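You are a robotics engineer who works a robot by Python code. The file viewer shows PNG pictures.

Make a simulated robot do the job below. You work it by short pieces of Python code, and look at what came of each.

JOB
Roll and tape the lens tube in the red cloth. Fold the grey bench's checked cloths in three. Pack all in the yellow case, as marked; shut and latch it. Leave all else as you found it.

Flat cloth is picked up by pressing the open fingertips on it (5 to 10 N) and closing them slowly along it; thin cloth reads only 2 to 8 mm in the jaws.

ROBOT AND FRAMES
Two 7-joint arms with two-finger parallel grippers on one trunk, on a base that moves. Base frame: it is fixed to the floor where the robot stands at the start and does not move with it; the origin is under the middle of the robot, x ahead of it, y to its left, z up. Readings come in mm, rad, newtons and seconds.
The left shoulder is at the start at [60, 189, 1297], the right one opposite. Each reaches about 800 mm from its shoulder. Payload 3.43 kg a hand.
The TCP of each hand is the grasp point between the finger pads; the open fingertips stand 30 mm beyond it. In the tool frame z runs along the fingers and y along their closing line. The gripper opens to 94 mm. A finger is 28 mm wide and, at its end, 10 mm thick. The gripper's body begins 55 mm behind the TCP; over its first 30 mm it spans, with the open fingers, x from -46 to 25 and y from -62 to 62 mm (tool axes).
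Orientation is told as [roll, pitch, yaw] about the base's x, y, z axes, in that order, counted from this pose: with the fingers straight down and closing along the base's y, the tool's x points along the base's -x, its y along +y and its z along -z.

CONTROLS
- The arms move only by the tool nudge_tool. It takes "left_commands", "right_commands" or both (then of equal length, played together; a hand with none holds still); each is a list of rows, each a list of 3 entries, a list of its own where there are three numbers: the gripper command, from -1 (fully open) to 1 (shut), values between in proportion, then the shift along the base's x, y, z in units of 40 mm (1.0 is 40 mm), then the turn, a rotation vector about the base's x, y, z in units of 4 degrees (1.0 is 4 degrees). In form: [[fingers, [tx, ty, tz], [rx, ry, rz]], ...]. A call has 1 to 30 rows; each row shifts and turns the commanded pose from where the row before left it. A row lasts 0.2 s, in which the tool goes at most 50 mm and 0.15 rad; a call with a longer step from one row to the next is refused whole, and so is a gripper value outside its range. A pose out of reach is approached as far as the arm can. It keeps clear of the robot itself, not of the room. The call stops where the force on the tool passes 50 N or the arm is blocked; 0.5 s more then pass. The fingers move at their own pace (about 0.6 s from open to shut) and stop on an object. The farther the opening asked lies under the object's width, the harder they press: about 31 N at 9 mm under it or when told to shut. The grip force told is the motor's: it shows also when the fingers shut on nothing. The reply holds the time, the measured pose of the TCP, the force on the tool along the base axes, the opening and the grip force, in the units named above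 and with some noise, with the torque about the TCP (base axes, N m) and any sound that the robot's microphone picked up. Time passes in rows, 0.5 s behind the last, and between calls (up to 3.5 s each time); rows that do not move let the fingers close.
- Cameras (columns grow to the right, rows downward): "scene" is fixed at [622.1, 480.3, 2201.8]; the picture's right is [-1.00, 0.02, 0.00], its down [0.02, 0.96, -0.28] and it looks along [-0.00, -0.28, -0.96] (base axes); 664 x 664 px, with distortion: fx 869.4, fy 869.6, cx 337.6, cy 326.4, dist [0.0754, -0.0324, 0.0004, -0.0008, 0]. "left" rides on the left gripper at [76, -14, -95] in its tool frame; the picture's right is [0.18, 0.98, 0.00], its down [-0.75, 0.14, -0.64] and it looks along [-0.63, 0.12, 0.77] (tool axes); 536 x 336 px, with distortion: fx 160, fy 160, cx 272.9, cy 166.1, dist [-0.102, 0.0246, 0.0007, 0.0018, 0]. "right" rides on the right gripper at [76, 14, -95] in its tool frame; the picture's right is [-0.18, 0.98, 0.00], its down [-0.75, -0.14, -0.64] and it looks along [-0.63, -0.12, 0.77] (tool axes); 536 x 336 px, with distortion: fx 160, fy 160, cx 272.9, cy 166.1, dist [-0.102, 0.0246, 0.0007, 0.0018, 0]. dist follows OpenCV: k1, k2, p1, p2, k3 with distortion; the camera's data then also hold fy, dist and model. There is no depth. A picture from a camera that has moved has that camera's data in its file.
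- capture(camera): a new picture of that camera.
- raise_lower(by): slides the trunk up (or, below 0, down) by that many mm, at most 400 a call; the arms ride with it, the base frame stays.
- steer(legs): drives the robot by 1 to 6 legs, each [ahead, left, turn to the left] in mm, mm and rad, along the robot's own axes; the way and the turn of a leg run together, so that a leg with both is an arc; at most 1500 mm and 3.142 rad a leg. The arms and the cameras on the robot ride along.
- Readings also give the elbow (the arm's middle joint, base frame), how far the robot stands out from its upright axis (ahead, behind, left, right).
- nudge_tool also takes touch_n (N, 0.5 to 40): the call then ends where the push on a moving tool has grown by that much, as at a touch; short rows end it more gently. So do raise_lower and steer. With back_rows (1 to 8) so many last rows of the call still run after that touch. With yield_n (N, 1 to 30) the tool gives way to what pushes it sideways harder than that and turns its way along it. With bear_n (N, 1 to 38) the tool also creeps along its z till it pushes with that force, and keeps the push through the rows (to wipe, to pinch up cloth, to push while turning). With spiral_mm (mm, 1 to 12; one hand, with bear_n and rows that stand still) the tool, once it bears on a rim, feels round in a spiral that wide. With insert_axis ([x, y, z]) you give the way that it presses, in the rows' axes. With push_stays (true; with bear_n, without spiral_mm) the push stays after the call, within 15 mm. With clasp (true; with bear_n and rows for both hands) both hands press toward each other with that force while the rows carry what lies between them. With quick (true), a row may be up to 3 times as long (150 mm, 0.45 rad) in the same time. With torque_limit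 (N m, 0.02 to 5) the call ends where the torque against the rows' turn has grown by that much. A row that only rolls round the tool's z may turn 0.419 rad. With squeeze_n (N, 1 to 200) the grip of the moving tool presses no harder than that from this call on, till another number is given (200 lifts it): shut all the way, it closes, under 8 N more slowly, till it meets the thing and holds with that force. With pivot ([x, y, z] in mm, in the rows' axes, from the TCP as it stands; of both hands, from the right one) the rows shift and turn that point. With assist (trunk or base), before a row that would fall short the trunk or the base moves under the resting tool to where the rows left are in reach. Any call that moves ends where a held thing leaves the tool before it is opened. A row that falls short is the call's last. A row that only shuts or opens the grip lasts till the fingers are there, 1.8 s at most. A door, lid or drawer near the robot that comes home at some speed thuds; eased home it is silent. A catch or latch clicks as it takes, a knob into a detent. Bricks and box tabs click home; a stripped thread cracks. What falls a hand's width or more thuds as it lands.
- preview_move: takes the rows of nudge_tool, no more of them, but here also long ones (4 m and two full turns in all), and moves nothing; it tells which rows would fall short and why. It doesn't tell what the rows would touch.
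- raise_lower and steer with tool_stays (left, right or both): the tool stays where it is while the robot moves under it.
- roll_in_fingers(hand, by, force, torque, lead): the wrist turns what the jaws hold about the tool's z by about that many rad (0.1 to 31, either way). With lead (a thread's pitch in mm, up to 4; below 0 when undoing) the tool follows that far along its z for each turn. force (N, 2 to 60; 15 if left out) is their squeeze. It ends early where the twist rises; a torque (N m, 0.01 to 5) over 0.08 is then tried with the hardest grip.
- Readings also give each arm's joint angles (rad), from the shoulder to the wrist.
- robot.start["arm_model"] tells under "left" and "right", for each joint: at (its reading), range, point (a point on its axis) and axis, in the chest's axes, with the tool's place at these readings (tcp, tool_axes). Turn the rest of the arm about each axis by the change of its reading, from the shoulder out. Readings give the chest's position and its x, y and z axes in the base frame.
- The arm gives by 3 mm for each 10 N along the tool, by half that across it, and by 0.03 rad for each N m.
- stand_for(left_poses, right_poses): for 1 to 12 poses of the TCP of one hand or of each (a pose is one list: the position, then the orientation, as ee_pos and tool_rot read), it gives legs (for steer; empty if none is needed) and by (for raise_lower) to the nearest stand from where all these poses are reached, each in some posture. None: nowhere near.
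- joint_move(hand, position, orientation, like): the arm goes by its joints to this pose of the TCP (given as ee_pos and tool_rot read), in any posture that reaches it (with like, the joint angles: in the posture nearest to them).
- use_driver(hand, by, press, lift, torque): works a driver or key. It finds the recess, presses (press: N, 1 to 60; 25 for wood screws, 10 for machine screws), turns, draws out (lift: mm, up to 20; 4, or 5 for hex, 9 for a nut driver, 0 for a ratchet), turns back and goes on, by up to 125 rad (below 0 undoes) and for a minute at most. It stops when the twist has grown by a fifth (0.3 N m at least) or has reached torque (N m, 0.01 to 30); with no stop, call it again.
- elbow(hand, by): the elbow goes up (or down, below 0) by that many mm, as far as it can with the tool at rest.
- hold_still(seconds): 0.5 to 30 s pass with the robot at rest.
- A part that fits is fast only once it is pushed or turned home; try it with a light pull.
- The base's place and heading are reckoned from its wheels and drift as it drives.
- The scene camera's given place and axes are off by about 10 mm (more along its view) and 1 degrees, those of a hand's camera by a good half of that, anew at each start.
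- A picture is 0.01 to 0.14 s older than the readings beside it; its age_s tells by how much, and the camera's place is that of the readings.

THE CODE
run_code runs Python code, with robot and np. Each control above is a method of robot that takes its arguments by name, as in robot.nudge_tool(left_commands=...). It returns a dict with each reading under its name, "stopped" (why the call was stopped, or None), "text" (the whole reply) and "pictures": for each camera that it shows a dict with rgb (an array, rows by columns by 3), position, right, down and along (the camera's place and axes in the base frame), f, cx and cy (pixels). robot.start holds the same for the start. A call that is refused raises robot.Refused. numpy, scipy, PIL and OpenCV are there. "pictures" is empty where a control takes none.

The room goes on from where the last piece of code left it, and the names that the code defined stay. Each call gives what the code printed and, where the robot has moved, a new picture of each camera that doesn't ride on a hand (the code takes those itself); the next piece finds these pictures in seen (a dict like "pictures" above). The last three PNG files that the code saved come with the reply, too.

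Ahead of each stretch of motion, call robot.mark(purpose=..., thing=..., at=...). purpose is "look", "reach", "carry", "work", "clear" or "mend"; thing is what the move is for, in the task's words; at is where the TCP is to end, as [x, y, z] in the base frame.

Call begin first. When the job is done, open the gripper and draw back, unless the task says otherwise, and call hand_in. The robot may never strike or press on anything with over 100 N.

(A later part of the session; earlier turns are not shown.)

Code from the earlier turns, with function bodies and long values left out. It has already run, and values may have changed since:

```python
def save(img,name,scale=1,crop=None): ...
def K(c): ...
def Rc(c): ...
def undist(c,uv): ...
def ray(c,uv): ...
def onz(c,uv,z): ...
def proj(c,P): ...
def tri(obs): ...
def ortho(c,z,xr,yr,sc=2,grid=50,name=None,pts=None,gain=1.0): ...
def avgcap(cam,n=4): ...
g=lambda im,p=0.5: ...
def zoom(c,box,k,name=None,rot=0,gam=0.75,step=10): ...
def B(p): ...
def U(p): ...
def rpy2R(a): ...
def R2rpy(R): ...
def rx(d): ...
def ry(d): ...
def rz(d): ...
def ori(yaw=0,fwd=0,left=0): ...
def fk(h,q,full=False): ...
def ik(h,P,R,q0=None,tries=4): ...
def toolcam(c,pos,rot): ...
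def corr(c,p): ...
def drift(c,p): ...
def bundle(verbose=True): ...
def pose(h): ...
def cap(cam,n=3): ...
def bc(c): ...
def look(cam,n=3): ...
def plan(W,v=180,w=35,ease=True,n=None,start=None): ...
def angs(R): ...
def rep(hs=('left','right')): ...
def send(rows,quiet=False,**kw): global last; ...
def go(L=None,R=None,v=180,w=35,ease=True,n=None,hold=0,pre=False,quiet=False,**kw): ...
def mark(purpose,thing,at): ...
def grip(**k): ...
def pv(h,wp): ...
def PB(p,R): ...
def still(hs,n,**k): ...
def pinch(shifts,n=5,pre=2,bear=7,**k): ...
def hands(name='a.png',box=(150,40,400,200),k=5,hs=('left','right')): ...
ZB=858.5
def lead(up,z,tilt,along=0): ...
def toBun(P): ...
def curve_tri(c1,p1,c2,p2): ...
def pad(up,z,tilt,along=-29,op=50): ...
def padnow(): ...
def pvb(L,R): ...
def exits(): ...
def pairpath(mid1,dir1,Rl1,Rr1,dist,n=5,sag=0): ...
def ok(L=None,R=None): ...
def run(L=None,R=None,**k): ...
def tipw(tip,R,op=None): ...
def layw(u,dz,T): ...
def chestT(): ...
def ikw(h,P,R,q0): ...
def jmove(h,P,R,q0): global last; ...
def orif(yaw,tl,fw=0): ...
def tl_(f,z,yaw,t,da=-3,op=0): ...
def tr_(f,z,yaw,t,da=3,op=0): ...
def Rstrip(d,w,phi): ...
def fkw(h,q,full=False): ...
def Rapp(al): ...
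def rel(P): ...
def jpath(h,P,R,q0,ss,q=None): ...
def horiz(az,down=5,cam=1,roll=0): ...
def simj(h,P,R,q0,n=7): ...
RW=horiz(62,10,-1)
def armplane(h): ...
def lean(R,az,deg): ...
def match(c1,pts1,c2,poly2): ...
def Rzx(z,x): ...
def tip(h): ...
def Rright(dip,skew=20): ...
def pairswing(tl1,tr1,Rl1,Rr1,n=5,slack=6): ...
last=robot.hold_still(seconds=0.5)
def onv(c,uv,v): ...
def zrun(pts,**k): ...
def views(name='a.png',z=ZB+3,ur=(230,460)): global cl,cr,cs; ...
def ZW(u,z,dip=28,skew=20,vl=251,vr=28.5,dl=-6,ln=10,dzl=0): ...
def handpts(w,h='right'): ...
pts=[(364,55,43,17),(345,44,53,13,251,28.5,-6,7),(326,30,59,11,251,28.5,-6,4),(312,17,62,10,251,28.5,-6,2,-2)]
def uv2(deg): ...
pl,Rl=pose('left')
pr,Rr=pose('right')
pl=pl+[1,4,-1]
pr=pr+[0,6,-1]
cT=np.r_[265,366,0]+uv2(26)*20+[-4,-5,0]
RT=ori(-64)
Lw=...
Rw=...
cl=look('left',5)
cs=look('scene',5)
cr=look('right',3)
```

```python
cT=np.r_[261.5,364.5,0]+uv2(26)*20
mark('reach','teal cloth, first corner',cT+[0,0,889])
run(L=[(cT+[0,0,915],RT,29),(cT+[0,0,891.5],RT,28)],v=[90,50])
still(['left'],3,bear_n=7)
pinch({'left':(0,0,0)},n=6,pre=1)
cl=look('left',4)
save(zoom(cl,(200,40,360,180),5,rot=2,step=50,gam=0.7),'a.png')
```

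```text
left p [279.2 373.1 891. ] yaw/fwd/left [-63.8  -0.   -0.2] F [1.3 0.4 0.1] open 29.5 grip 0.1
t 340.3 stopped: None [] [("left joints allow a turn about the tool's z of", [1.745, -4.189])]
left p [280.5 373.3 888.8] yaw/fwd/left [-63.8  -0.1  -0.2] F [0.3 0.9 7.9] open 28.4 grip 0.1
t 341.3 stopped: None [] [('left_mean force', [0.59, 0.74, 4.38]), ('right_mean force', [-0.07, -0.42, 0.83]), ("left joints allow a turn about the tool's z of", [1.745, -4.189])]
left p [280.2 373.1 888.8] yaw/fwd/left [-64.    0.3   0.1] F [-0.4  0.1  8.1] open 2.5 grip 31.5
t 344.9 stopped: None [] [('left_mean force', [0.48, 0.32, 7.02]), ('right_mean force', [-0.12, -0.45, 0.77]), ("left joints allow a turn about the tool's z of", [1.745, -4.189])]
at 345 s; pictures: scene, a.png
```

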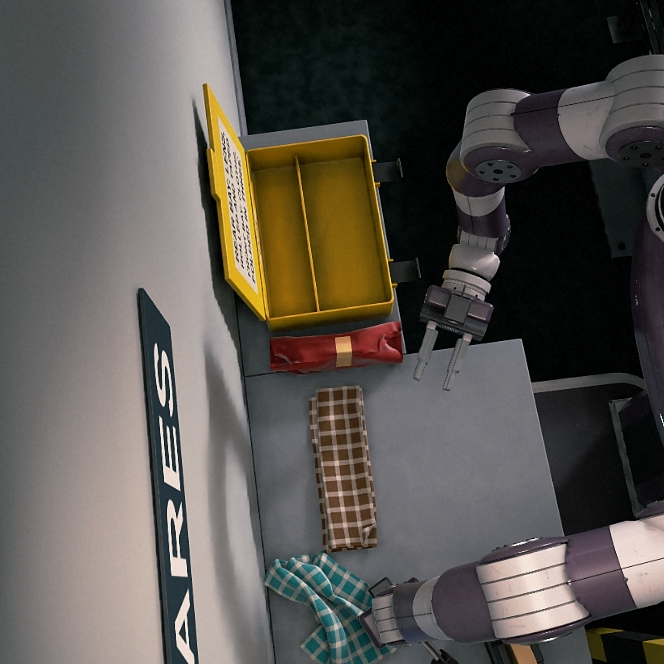

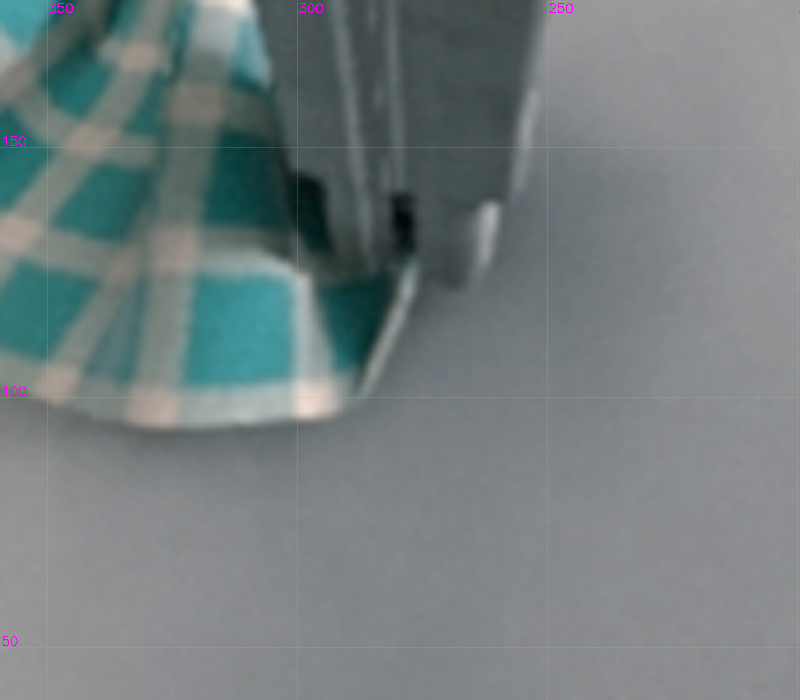

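```python
p,R=pose('left')
RH=ori(-30,2,4); PH_=np.array([215,250,1238.])
Lw=[(p+[-3,3,40],R,0),((270,385,1030),ori(-56),0),((255,365,1170),ori(-44,1,1),0),((235,310,1230),ori(-35,2,3),0),(PH_,RH,0)]
mark('carry','teal cloth, lift it to hang',PH_)
run(L=Lw,v=[100,170,170,130,90],w=40,hold=4)
print(np.round(last['left_joint angles'],2))
```

```text
left p [ 214.3  249.9 1235.8] yaw/fwd/left [-29.9   1.7   3.7] F [0.8 0.1 0.4] open 2.5 grip 30.9
t 350.0 stopped: None [] [('left_mean force', [0.8, 0.27, 0.32]), ('right_mean force', [-0.39, -0.29, 0.91]), ("left joints allow a turn about the tool's z of", [2.793, -3.142])]
[-0.23  0.44 -0.12  2.02 -0.1   0.78 -0.22]
at 350 s; pictures: scene
```

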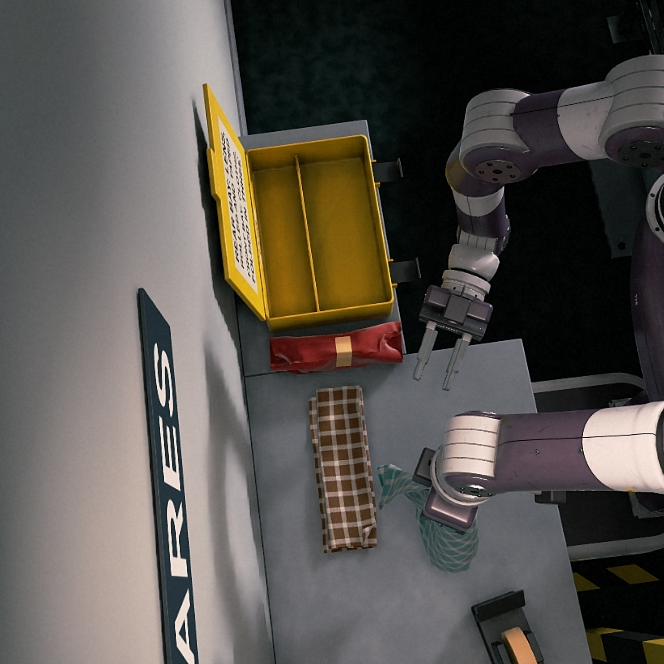

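```python
cl=look('left',4); cr=look('right',4); cs=look('scene',3)
save(np.hstack([zoom(cl,(190,30,320,170),6,rot=2,step=10,gam=0.7),zoom(cr,(230,25,360,165),6,rot=2,step=10,gam=0.7)]),'a.png')
save(zoom(cs,(350,420,500,580),6,step=10,gam=0.7),'b.png')
```

```text
at 353 s; pictures: a.png, b.png
```

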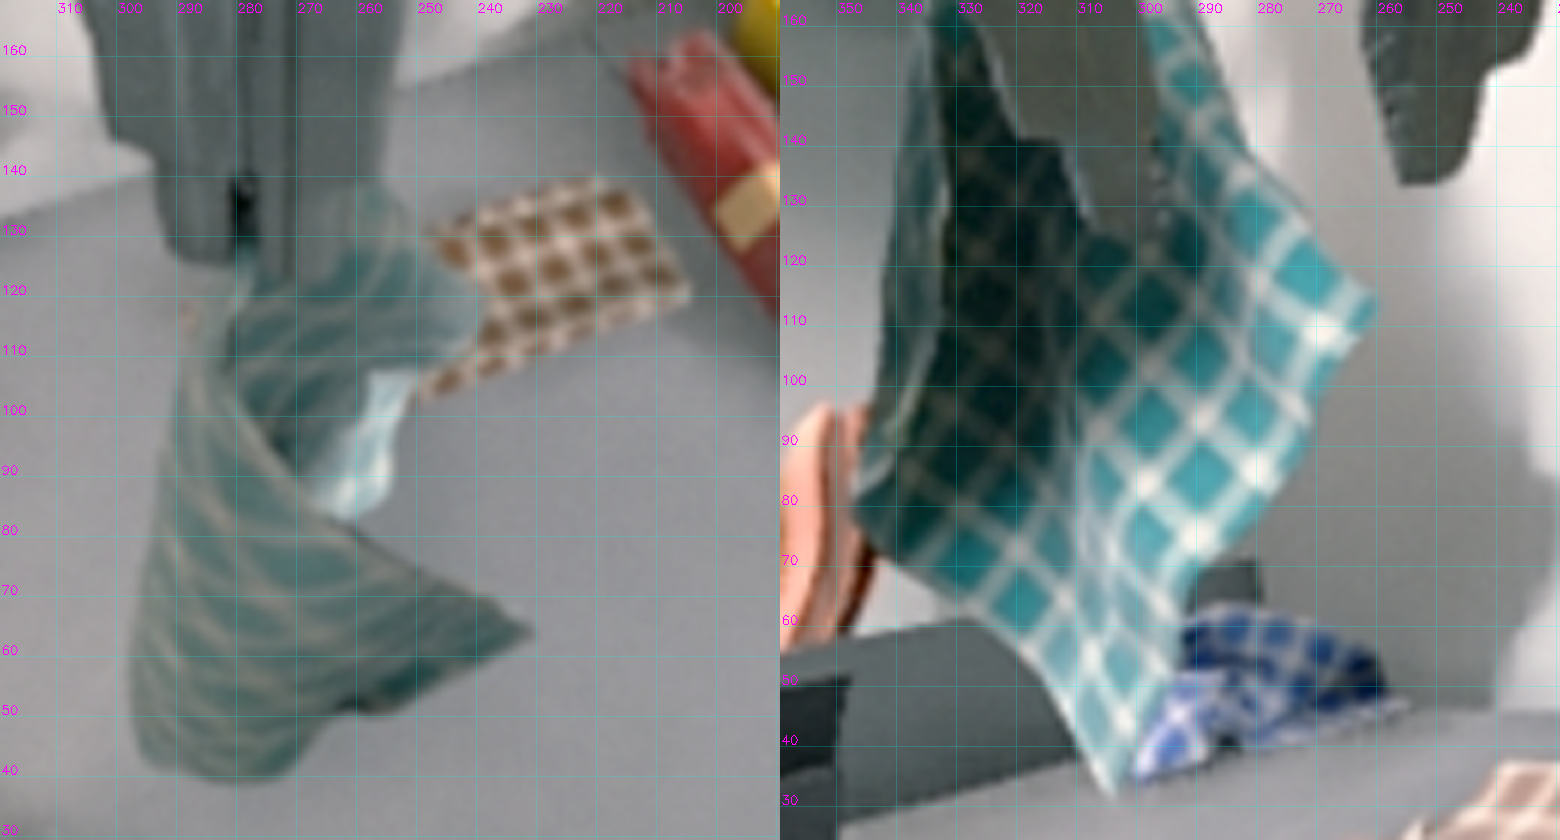

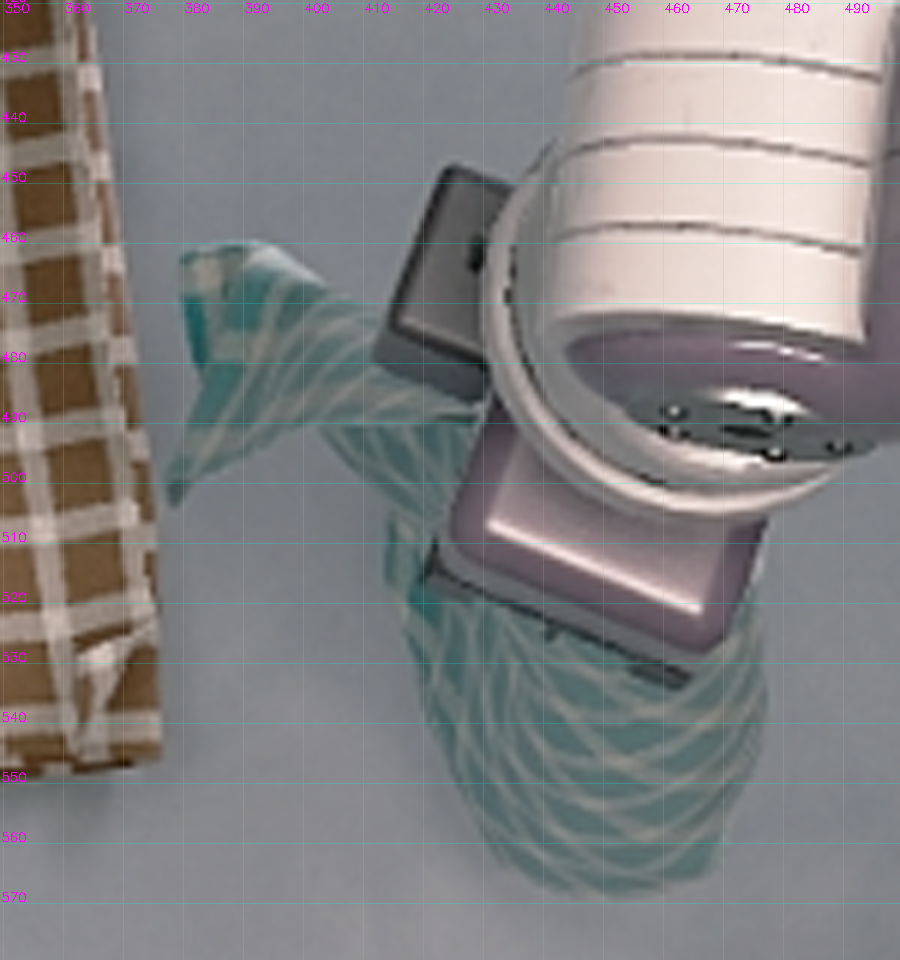

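```python
cl=look('left',6); cr=look('right',6)
match(cl,[(230,64),(238,69),(248,74),(238,60),(247,55),(256,51),(264,51)],cr,[(335,165),(333,145),(332,130),(332.5,115),(333,107),(336,97),(340,90),(346,83)])
save(np.hstack([zoom(cl,(215,35,285,115),11,rot=2,step=10,gam=0.7),zoom(cr,(300,65,370,175),8,rot=2,step=10,gam=0.5)]),'a.png')
print(tip('left'))
```

```text
(230, 64) [339.  92.] (array([164.5, 201.3, 994.5]), [0.0, 0.0])
(238, 69) [333. 106.] (array([ 175. ,  214.7, 1015.7]), [0.0, 0.0])
(248, 74) [332. 135.] (array([ 181.1,  233.8, 1067.3]), [0.0, 0.0])
(238, 60) [341.  88.] (array([163.8, 217.2, 991.9]), [0.1, 0.1])
(247, 55) [345.  84.] (array([162.2, 235.2, 988.9]), [0.1, 0.1])
(256, 51) [346.  83.] (array([162.5, 252.6, 988.5]), [0.7, 0.7])
(264, 51) [345.  84.] (array([166.4, 266.1, 991. ]), [0.0, 0.0])
[ 215.15259944  251.81593003 1205.87631639]
at 353 s; pictures: a.png
```

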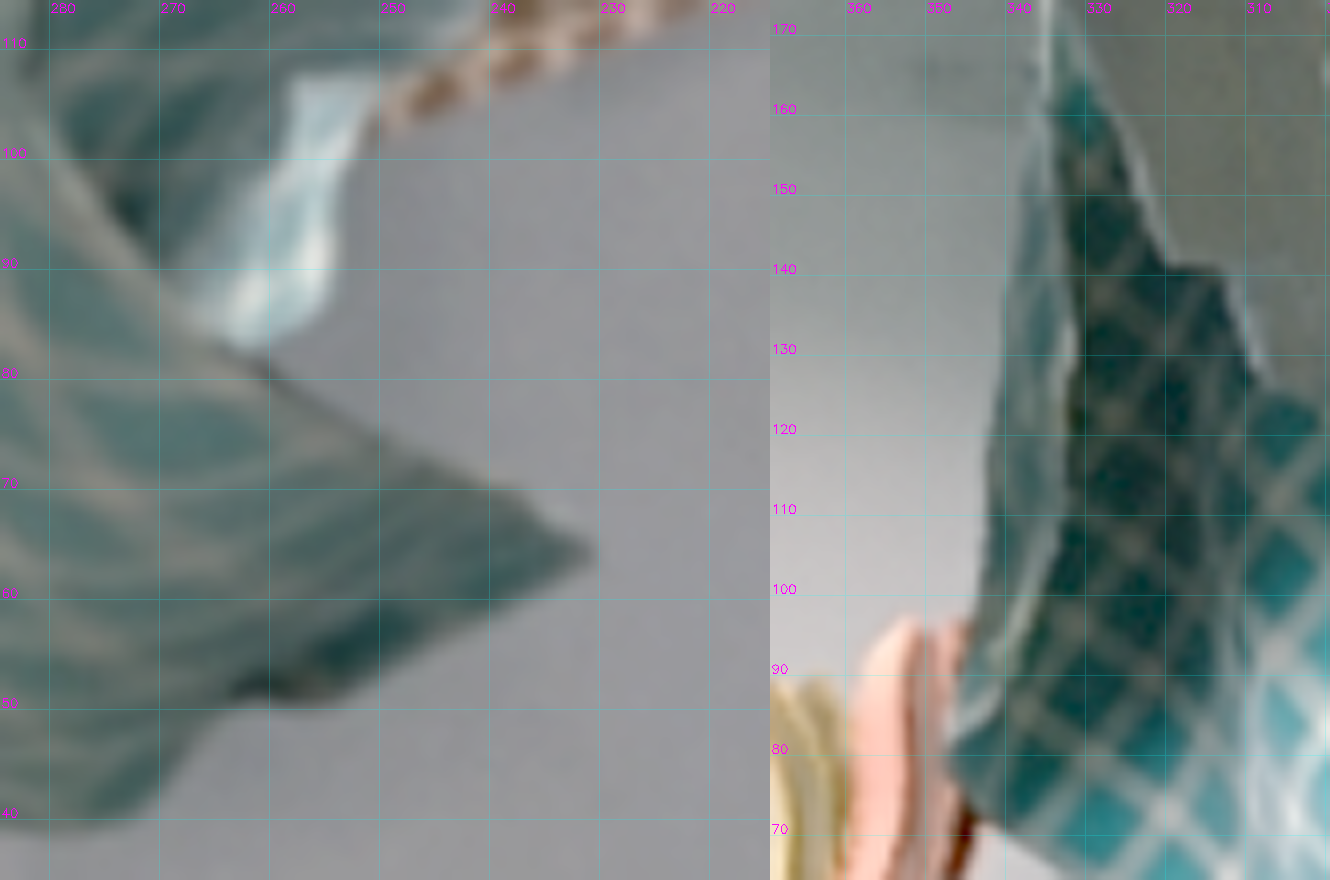

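```python
D=np.array([164.5,201.3,995.])
RG=Rzx([0.10,0.99,0.0],[-0.28,0,-0.96])
W=(D-RG@[10,0,55],RG,38)
mark('reach','teal cloth, second corner',W[0])
run(R=[W],v=100,w=28,hold=1)
```

```text
right p [ 160.7  146.7 1005. ] yaw/fwd/left [73.8  5.7 90.2] F [-0.1 -0.3  0.9] open 36.2 grip 0.1
t 354.8 stopped: None [] [("right joints allow a turn about the tool's z of", [2.793, -3.491])]
at 355 s; pictures: scene
```

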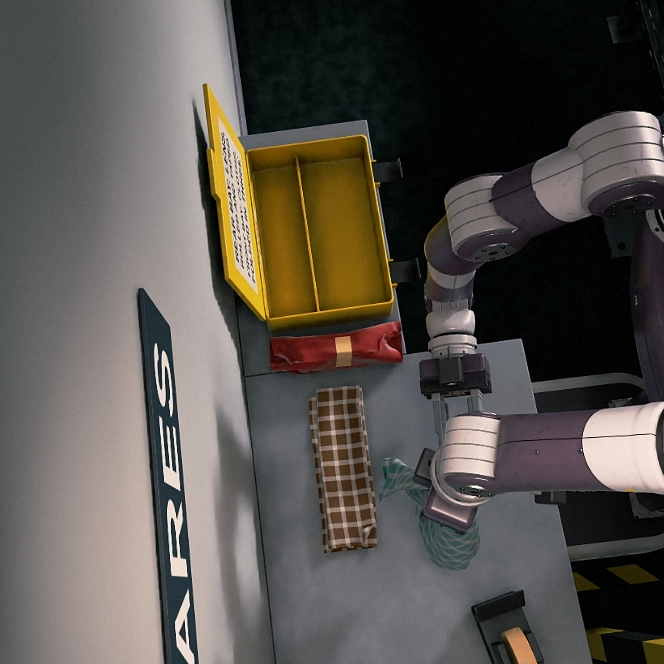

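```python
cl=look('left',4); cr=look('right',4)
save(np.hstack([zoom(cl,(190,35,270,115),10,rot=2,step=10,gam=0.7),zoom(cr,(240,85,320,165),10,rot=2,step=10,gam=0.5)]),'a.png')
print(proj(cr,np.array([D])).round(1))
```

```text
[[274.4 121.4]]
at 355 s; pictures: a.png
```

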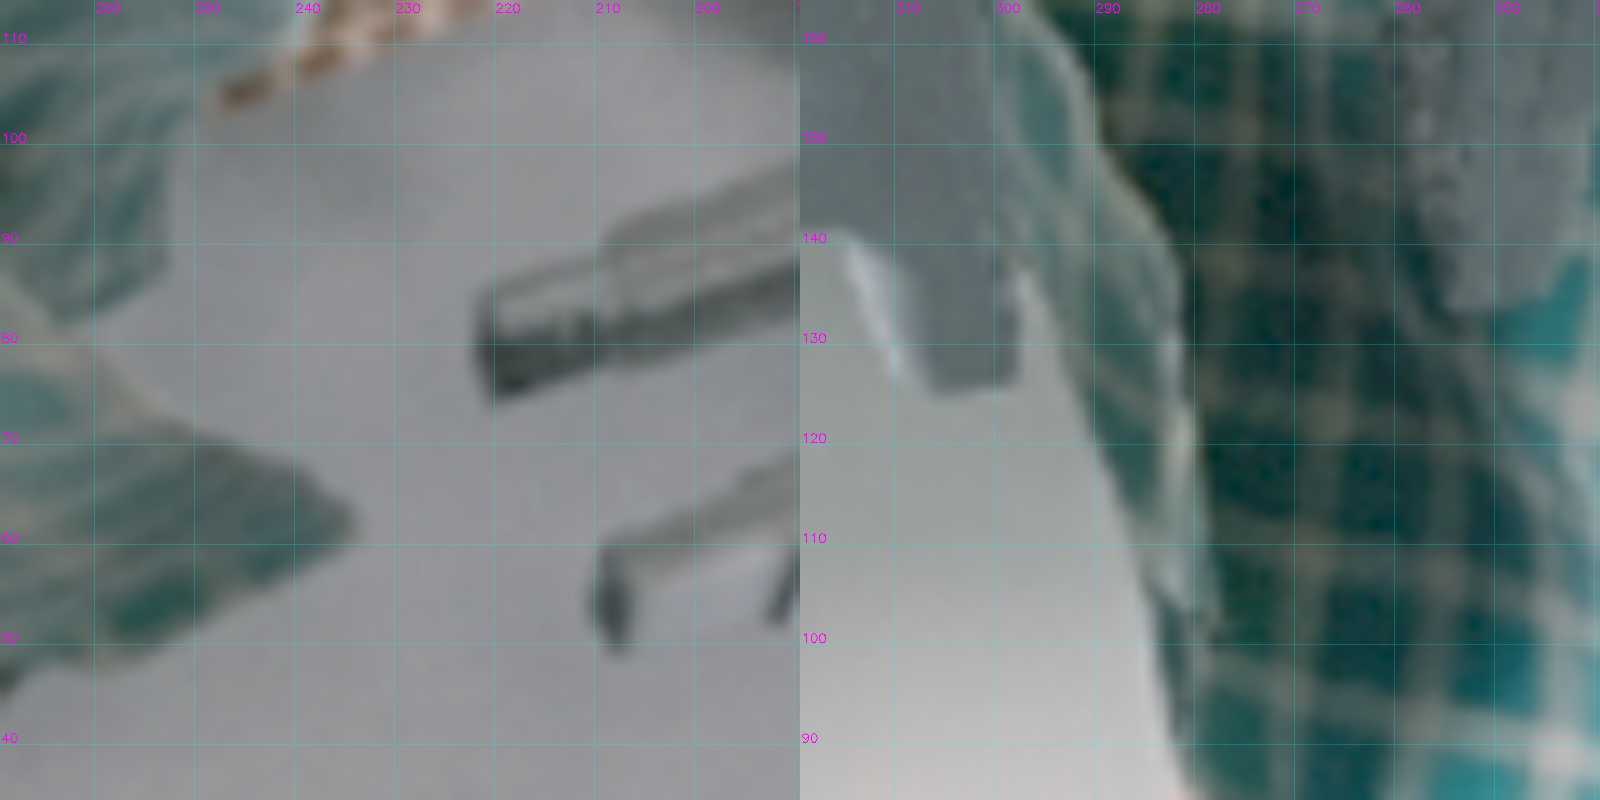

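```python
p,R=pose('right')
for uv in [(281,124),(281,118),(280,110),(278,102)]:
    P,res=tri([(cl,(233.5,62)),(cr,uv)]); print(uv,P,res,'tool',((P-p)@R).round(1),'dist A',np.linalg.norm(P-tip('left')).round())
m=match(cl,[(239,67),(247,70),(240,58),(250,52)],cr,[(296,165),(290,152),(282,139),(281,124),(280,110),(278,102)])
print(((m-p)@R).round(1))
```

```text
(281, 124) [ 162.8  210.7 1004.3] [0.4, 0.4] tool [ 2.   3.8 63.9] dist A 212.0
(281, 118) [161.5 210.1 998.4] [2.0, 2.0] tool [ 8.   3.4 63.2] dist A 218.0
(280, 110) [160.4 209.2 990.3] [3.7, 3.7] tool [16.1  2.1 62.2] dist A 226.0
(278, 102) [159.7 208.  982.2] [4.9, 4.9] tool [24.   0.4 60.9] dist A 235.0
(239, 67) [282. 139.] (array([ 171.7,  219.5, 1026.2]), [0.0, 0.0])
(247, 70) [292. 157.] (array([ 175.5,  234.9, 1067.1]), [0.0, 0.0])
(240, 58) [280. 114.] (array([161.6, 223.1, 999. ]), [0.0, 0.0])
(250, 52) [278. 102.] (array([160.9, 242.2, 991.6]), [1.5, 1.5])
[[-21.2   2.3  73.6]
 [-61.   11.6  89.5]
 [  7.8   4.7  76.1]
 [ 15.7   5.1  95.1]]
at 355 s; pictures: none, as the robot has not moved
```

```python
mark('reach','teal cloth, second corner',p+R@[-3,3.7,57])
run(R=[(p+R@[-2,3,22],R,38),(p+R@[-3,3.7,57],R,30)],v=60,quiet=True)
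grip(right=0,n=3,hold=1)
cl=look('left',4); cr=look('right',4)
save(np.hstack([zoom(cl,(190,30,310,160),6,rot=2,step=10,gam=0.7),zoom(cr,(220,60,340,190),6,rot=2,step=10,gam=0.6)]),'a.png')
print(np.linalg.norm(tip('left')-tip('right')))
```

```text
right p [ 164.5  203.7 1008.2] yaw/fwd/left [74.   5.7 90.2] F [-0.3 -0.5  0.9] open 2.0 grip 30.9
t 358.1 stopped: None [] [('left_mean force', [0.86, 0.25, 0.53]), ('right_mean force', [-0.35, -0.34, 1.0]), ("right joints allow a turn about the tool's z of", [2.793, -3.491])]
204.01680631171556
at 358 s; pictures: scene, a.png
```

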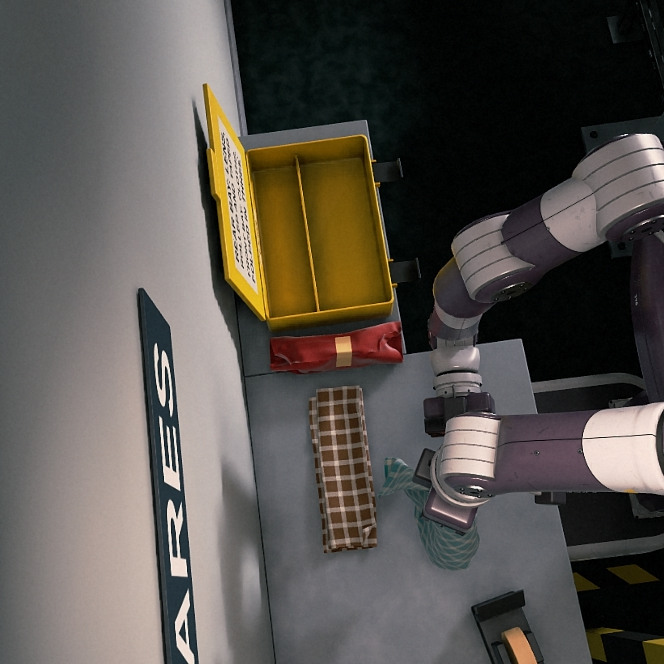

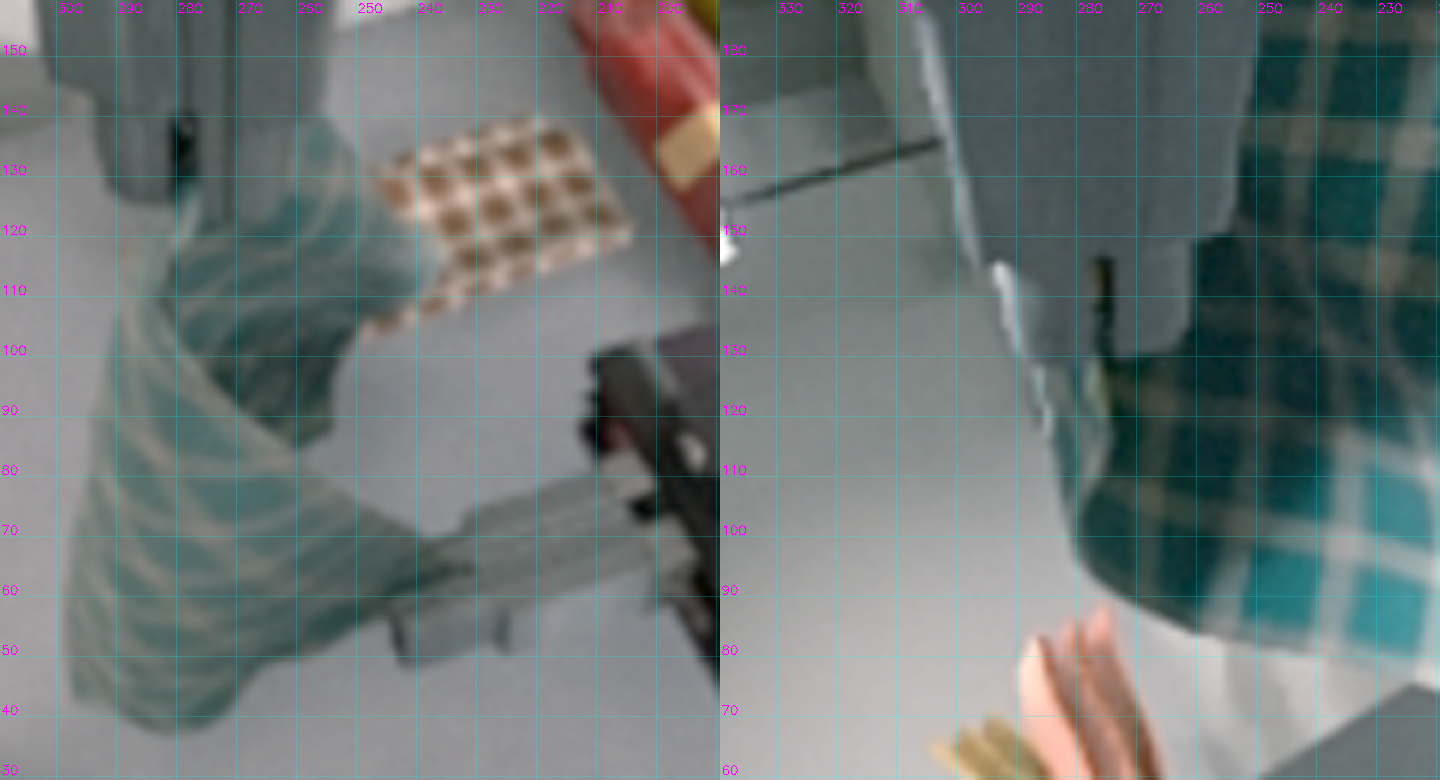

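```python
Lw,Rw=pairswing((244,251,ZB+245),(250,32,ZB+245),lean(ori(45),-10,3),Rright(45,18))
for h,W,q0 in(('left',Lw,last['left_joint angles']),('right',Rw,last['right_joint angles'])):
    q=np.array(q0)
    for w in W: e,q=ikw(h,w[0],w[1],q); print(h,round(e,1),q.round(2))
mark('work','teal cloth, spread it between the hands',Lw[-1][0])
run(L=Lw,R=Rw,v=110,w=35,hold=3)
print(np.round(last['left_joint angles'],2),np.round(last['right_joint angles'],2))
```

```text
0.2 [ 224.  261. 1198.] [ 181.  184. 1015.] e in right tool [-0.98 -0.07  0.19] left [-0.12  0.47 -0.88]
0.4 [ 231.  267. 1183.] [ 196.  138. 1028.] e in right tool [-0.96 -0.13  0.26] left [-0.19  0.66 -0.73]
0.6 [ 236.  268. 1161.] [ 213.   96. 1049.] e in right tool [-0.94 -0.13  0.31] left [-0.34  0.78 -0.53]
0.8 [ 240.  264. 1134.] [ 231.   60. 1074.] e in right tool [-0.94 -0.07  0.33] left [-0.53  0.8  -0.28]
1.0 [ 244.  251. 1104.] [ 250.   32. 1104.] e in right tool [-0.96  0.02  0.29] left [-0.69  0.73 -0.01]
left 0.0 [-0.19  0.48 -0.12  1.99 -0.08  0.77 -0.01]
left 0.0 [-0.16  0.51 -0.1   1.98 -0.05  0.73  0.21]
left 0.0 [-0.14  0.55 -0.08  1.98 -0.03  0.66  0.44]
left 0.0 [-0.15  0.61 -0.05  1.97 -0.01  0.58  0.69]
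left 0.0 [-0.17  0.67 -0.02  1.96 -0.    0.49  0.97]
right 0.0 [-0.05  0.95  0.87  1.36 -1.35 -1.34  0.03]
right 0.0 [ 0.03  0.7   0.92  1.54 -1.29 -1.12 -0.18]
right 0.0 [ 0.05  0.45  0.97  1.68 -1.14 -0.93 -0.43]
right 0.0 [ 0.02  0.21  1.03  1.77 -0.88 -0.76 -0.72]
right 0.0 [-0.06  0.01  1.11  1.82 -0.47 -0.64 -1.14]
left p [ 242.2  251.7 1132.7] yaw/fwd/left [45.1  2.9 -0.4] F [ 0.7 -0.1  0.8] open 2.3 grip 31.0
right p [ 229.7   21.7 1123.8] yaw/fwd/left [106.8  42.1  24.6] F [ 0.2 -0.   0.3] open 2.0 grip 30.3
t 361.8 stopped: None [] [('left_mean force', [1.03, 0.13, 0.59]), ('right_mean force', [0.1, -0.19, 0.43]), ("left joints allow a turn about the tool's z of", [4.014, -1.92]), ("right joints allow a turn about the tool's z of", [4.189, -1.92])]
[-0.17  0.65  0.01  1.94 -0.    0.49  0.98] [-0.06 -0.04  1.16  1.79 -0.49 -0.62 -1.12]
at 362 s; pictures: scene
```

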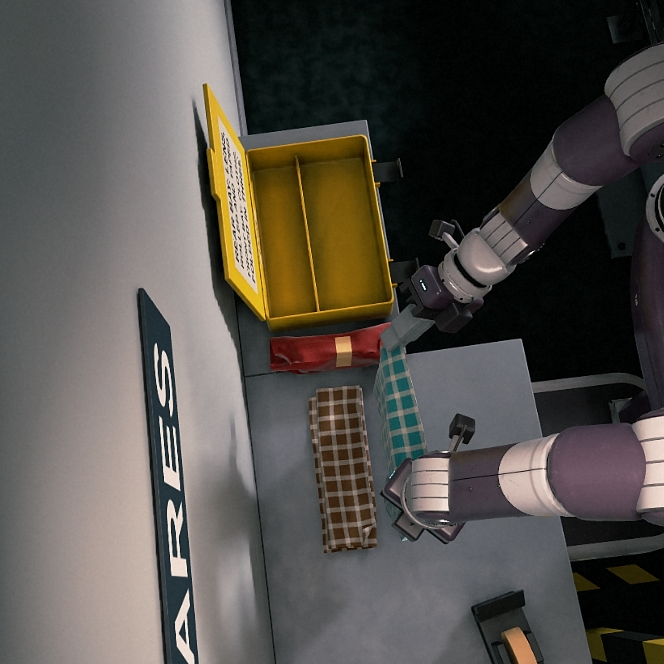

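```python
views(z=ZB+243,ur=(170,340))
for uv in []: pass
save(zoom(cr,(260,20,430,200),6,rot=2,step=10,gam=0.9),'c.png')
```

```text
at 364 s; pictures: a.png, b.png, c.png
```

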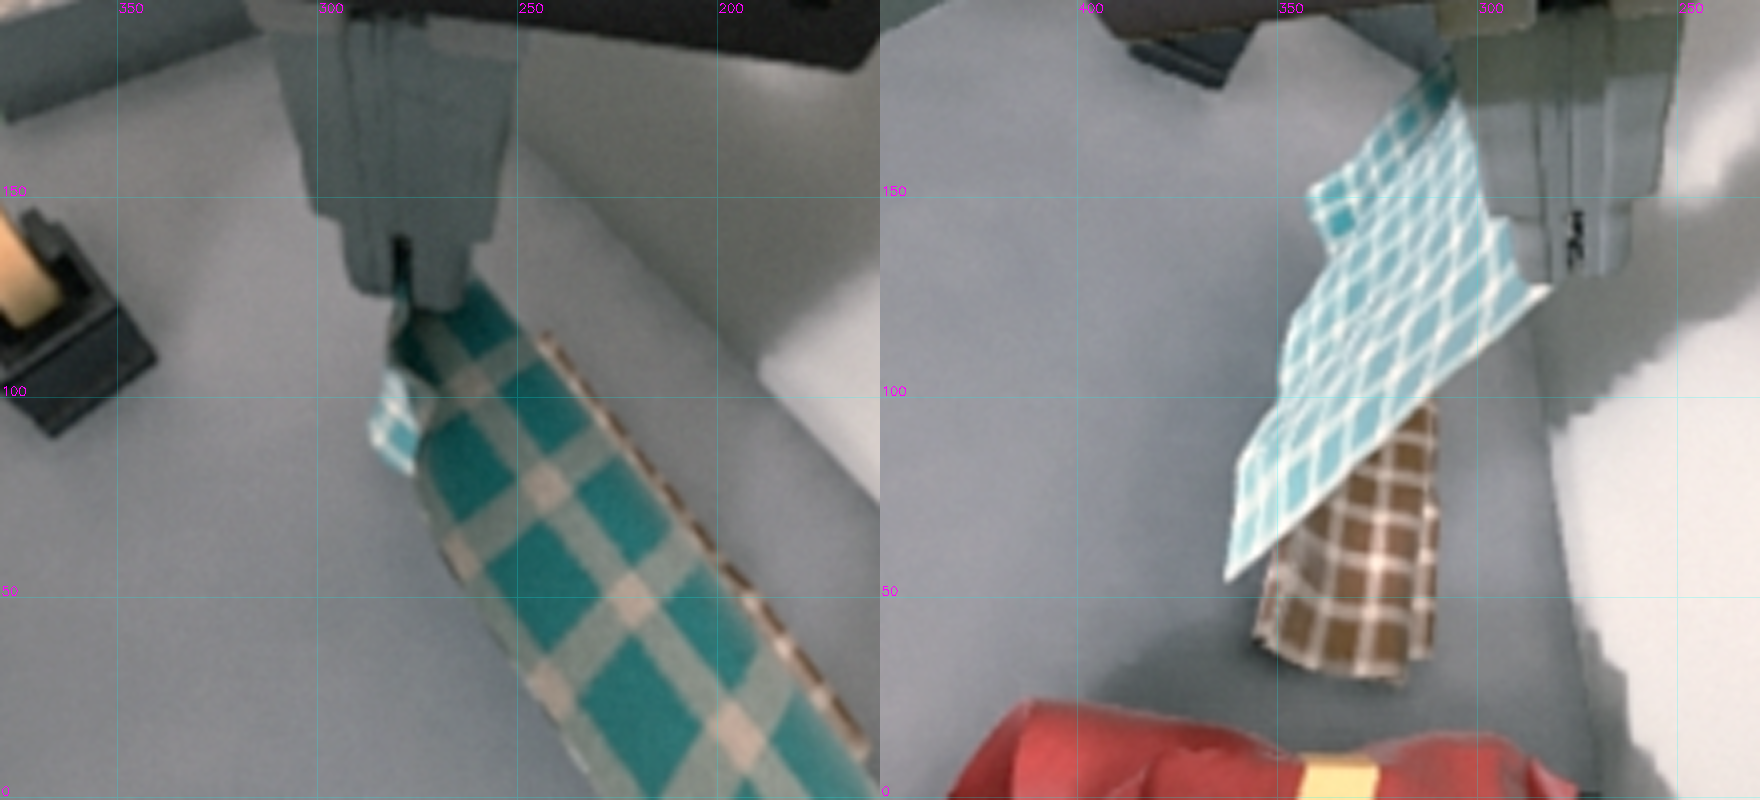

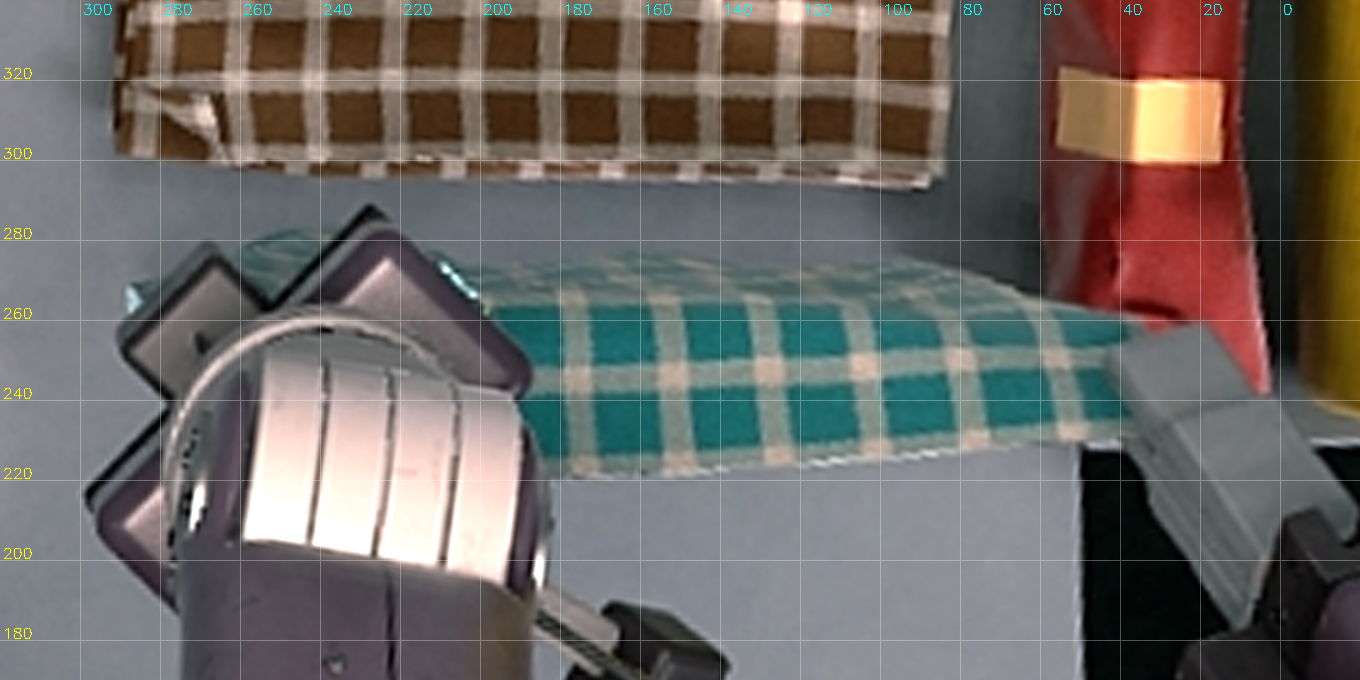

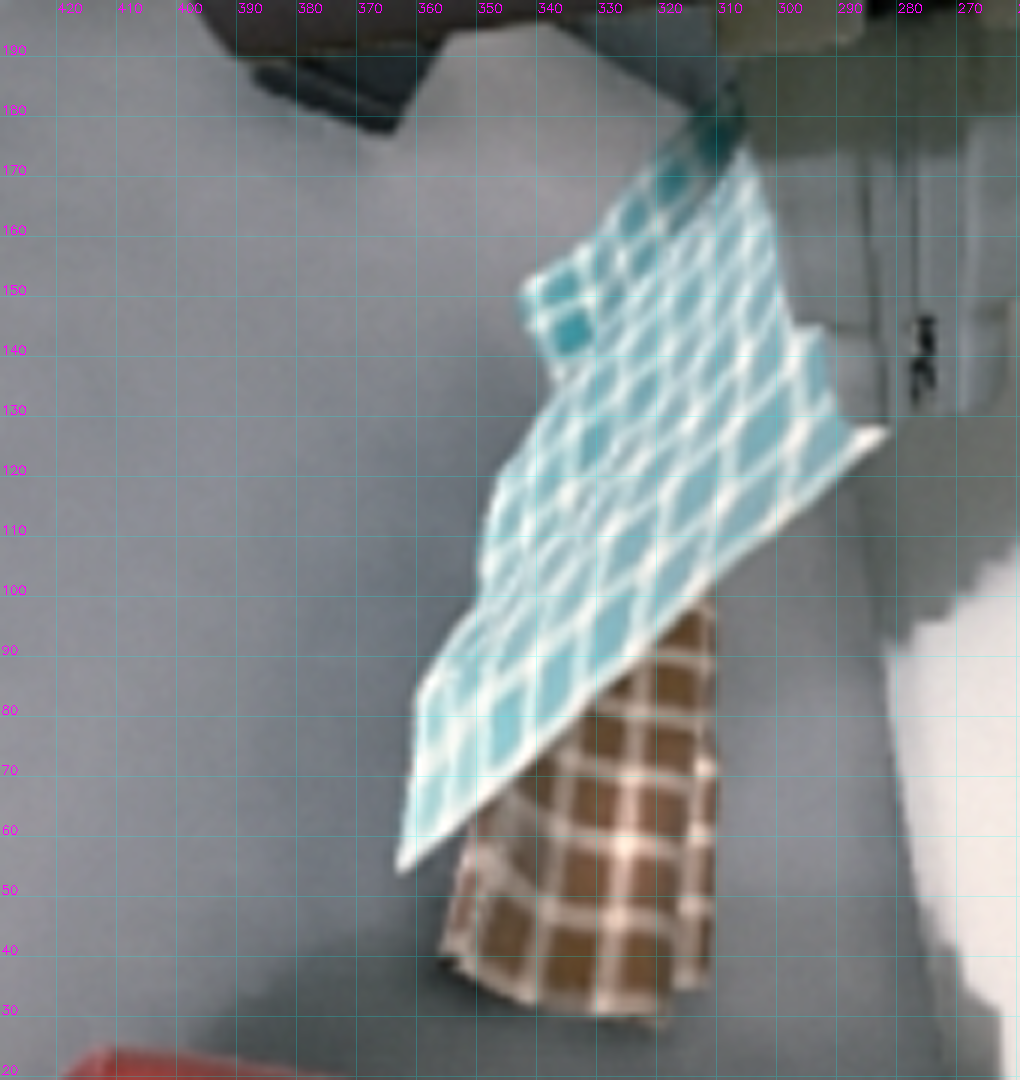

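```python
def ZT(u,z,dip=45,skew=18,dl=-4,dzl=0,vl=251,vr=32): return (u,z,dip,skew,vl,vr,dl,3,dzl)
mark('work','teal cloth, lay the first third',(186,251,1028))
zrun([ZT(258,220),ZT(256,204),ZT(222,178),ZT(188,140)],v=[45,40,60,60],hold=1)
views(ur=(140,320))
```

```text
left p [ 183.1  250.6 1028.5] yaw/fwd/left [45.1  2.9 -0.4] F [ 1.  -0.1  0.2] open 2.3 grip 30.7
right p [ 168.2   24.  1018.9] yaw/fwd/left [106.9  42.3  24.1] F [0.3 0.1 0.4] open 2.0 grip 31.4
t 367.5 stopped: None [] [("right joints allow a turn about the tool's z of", [4.363, -1.571]), ("left joints allow a turn about the tool's z of", [4.189, -1.92])]
at 368 s; pictures: scene, a.png, b.png
```

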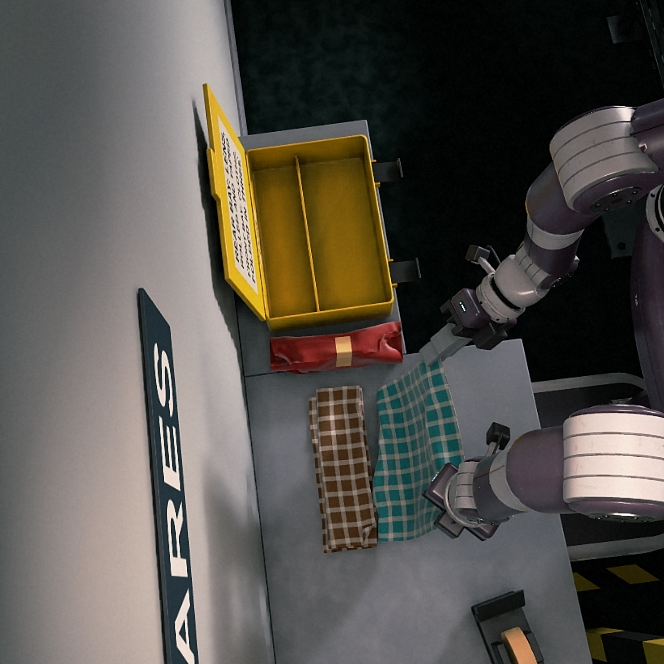

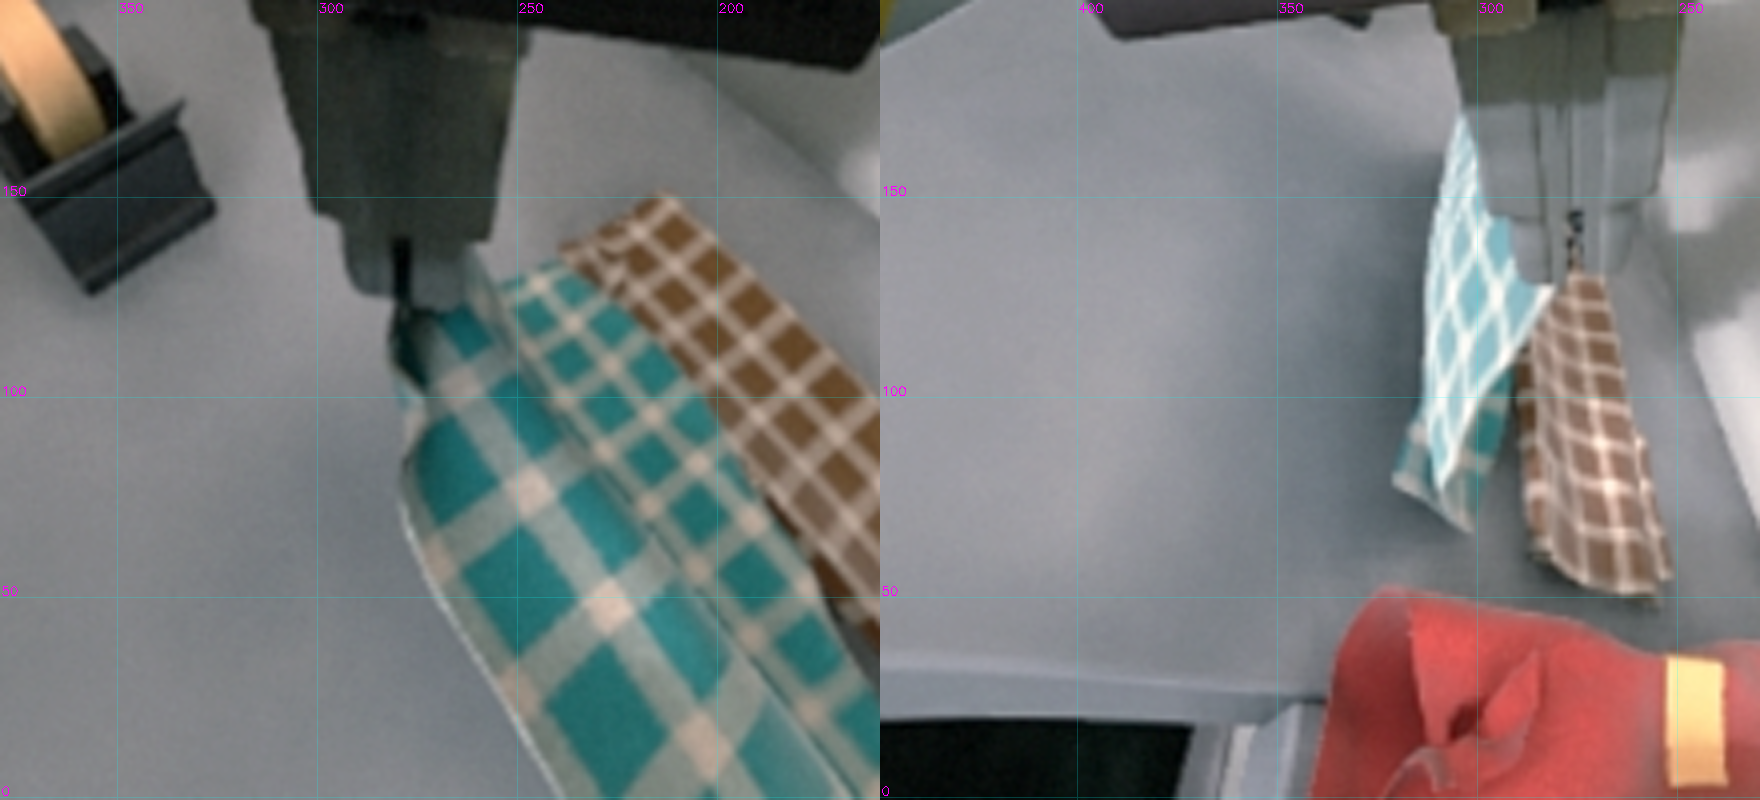

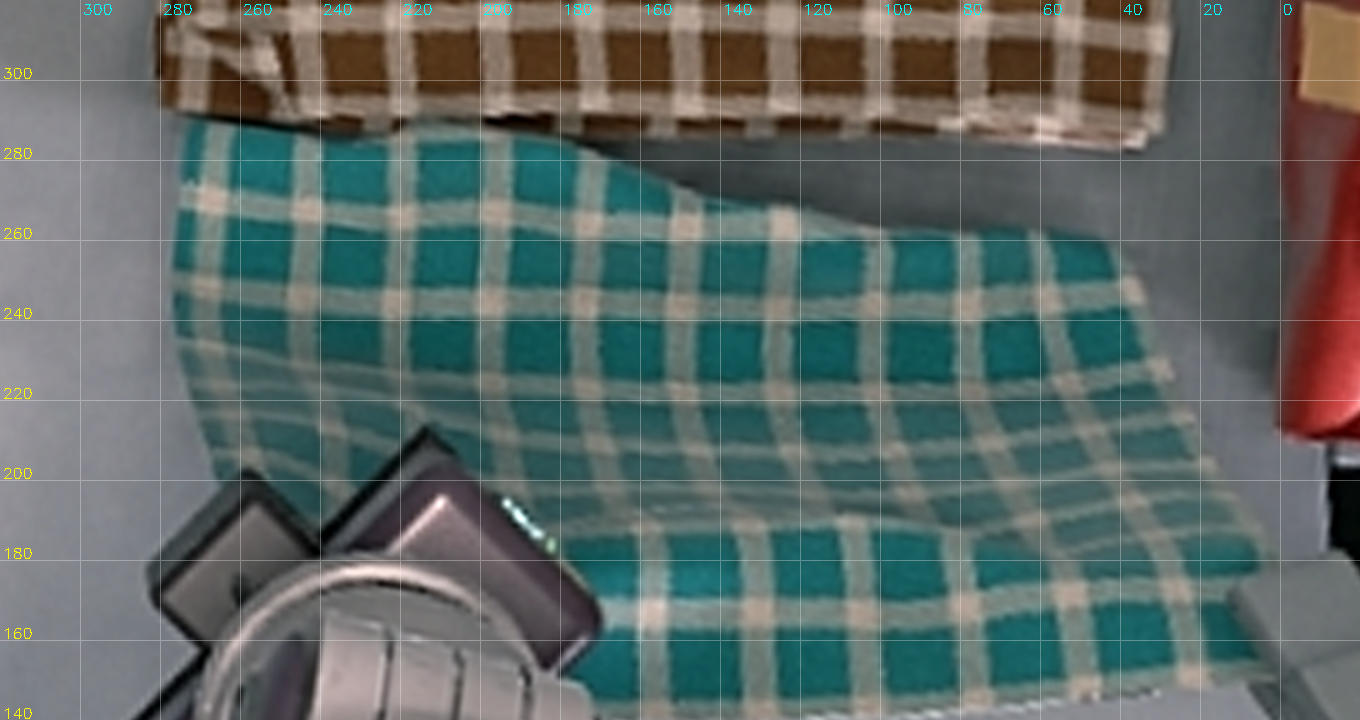

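```python
mark('mend','teal cloth, lift the curled edge clear',(240,251,1133))
zrun([ZT(208,185),ZT(238,228),ZT(250,246)],v=[70,70,45],hold=3)
```

```text
left p [ 244.1  251.3 1134.9] yaw/fwd/left [45.   2.9 -0.9] F [0.4 0.2 0.1] open 2.3 grip 30.8
right p [ 229.8   22.  1124.1] yaw/fwd/left [107.6  42.5  25.2] F [ 0.2 -0.2  0.2] open 2.0 grip 30.8
t 370.9 stopped: None [] [('left_mean force', [0.53, 0.36, 0.14]), ('right_mean force', [0.2, -0.11, 0.35]), ("left joints allow a turn about the tool's z of", [3.84, -1.92]), ("right joints allow a turn about the tool's z of", [4.189, -1.92])]
at 371 s; pictures: scene
```

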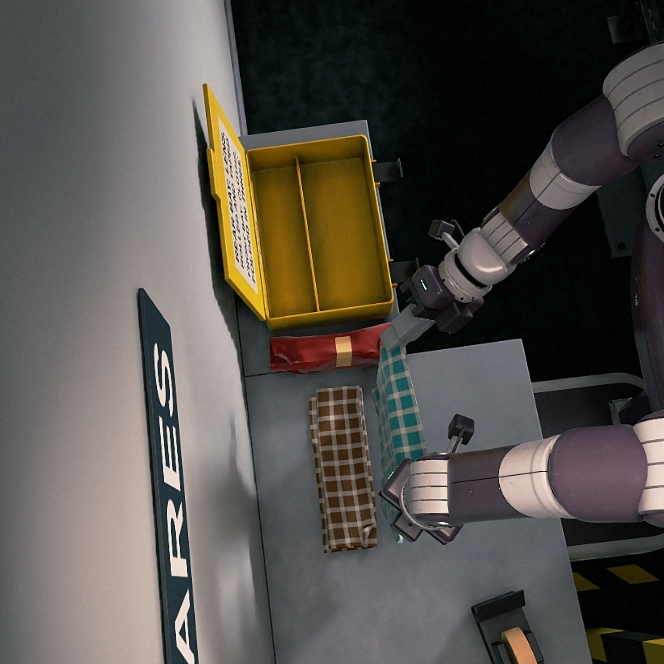

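```python
views(z=ZB+40,ur=(170,340))
save(zoom(cr,(260,20,430,200),6,rot=2,step=10,gam=0.9),'c.png')
```

```text
at 371 s; pictures: a.png, b.png, c.png
```

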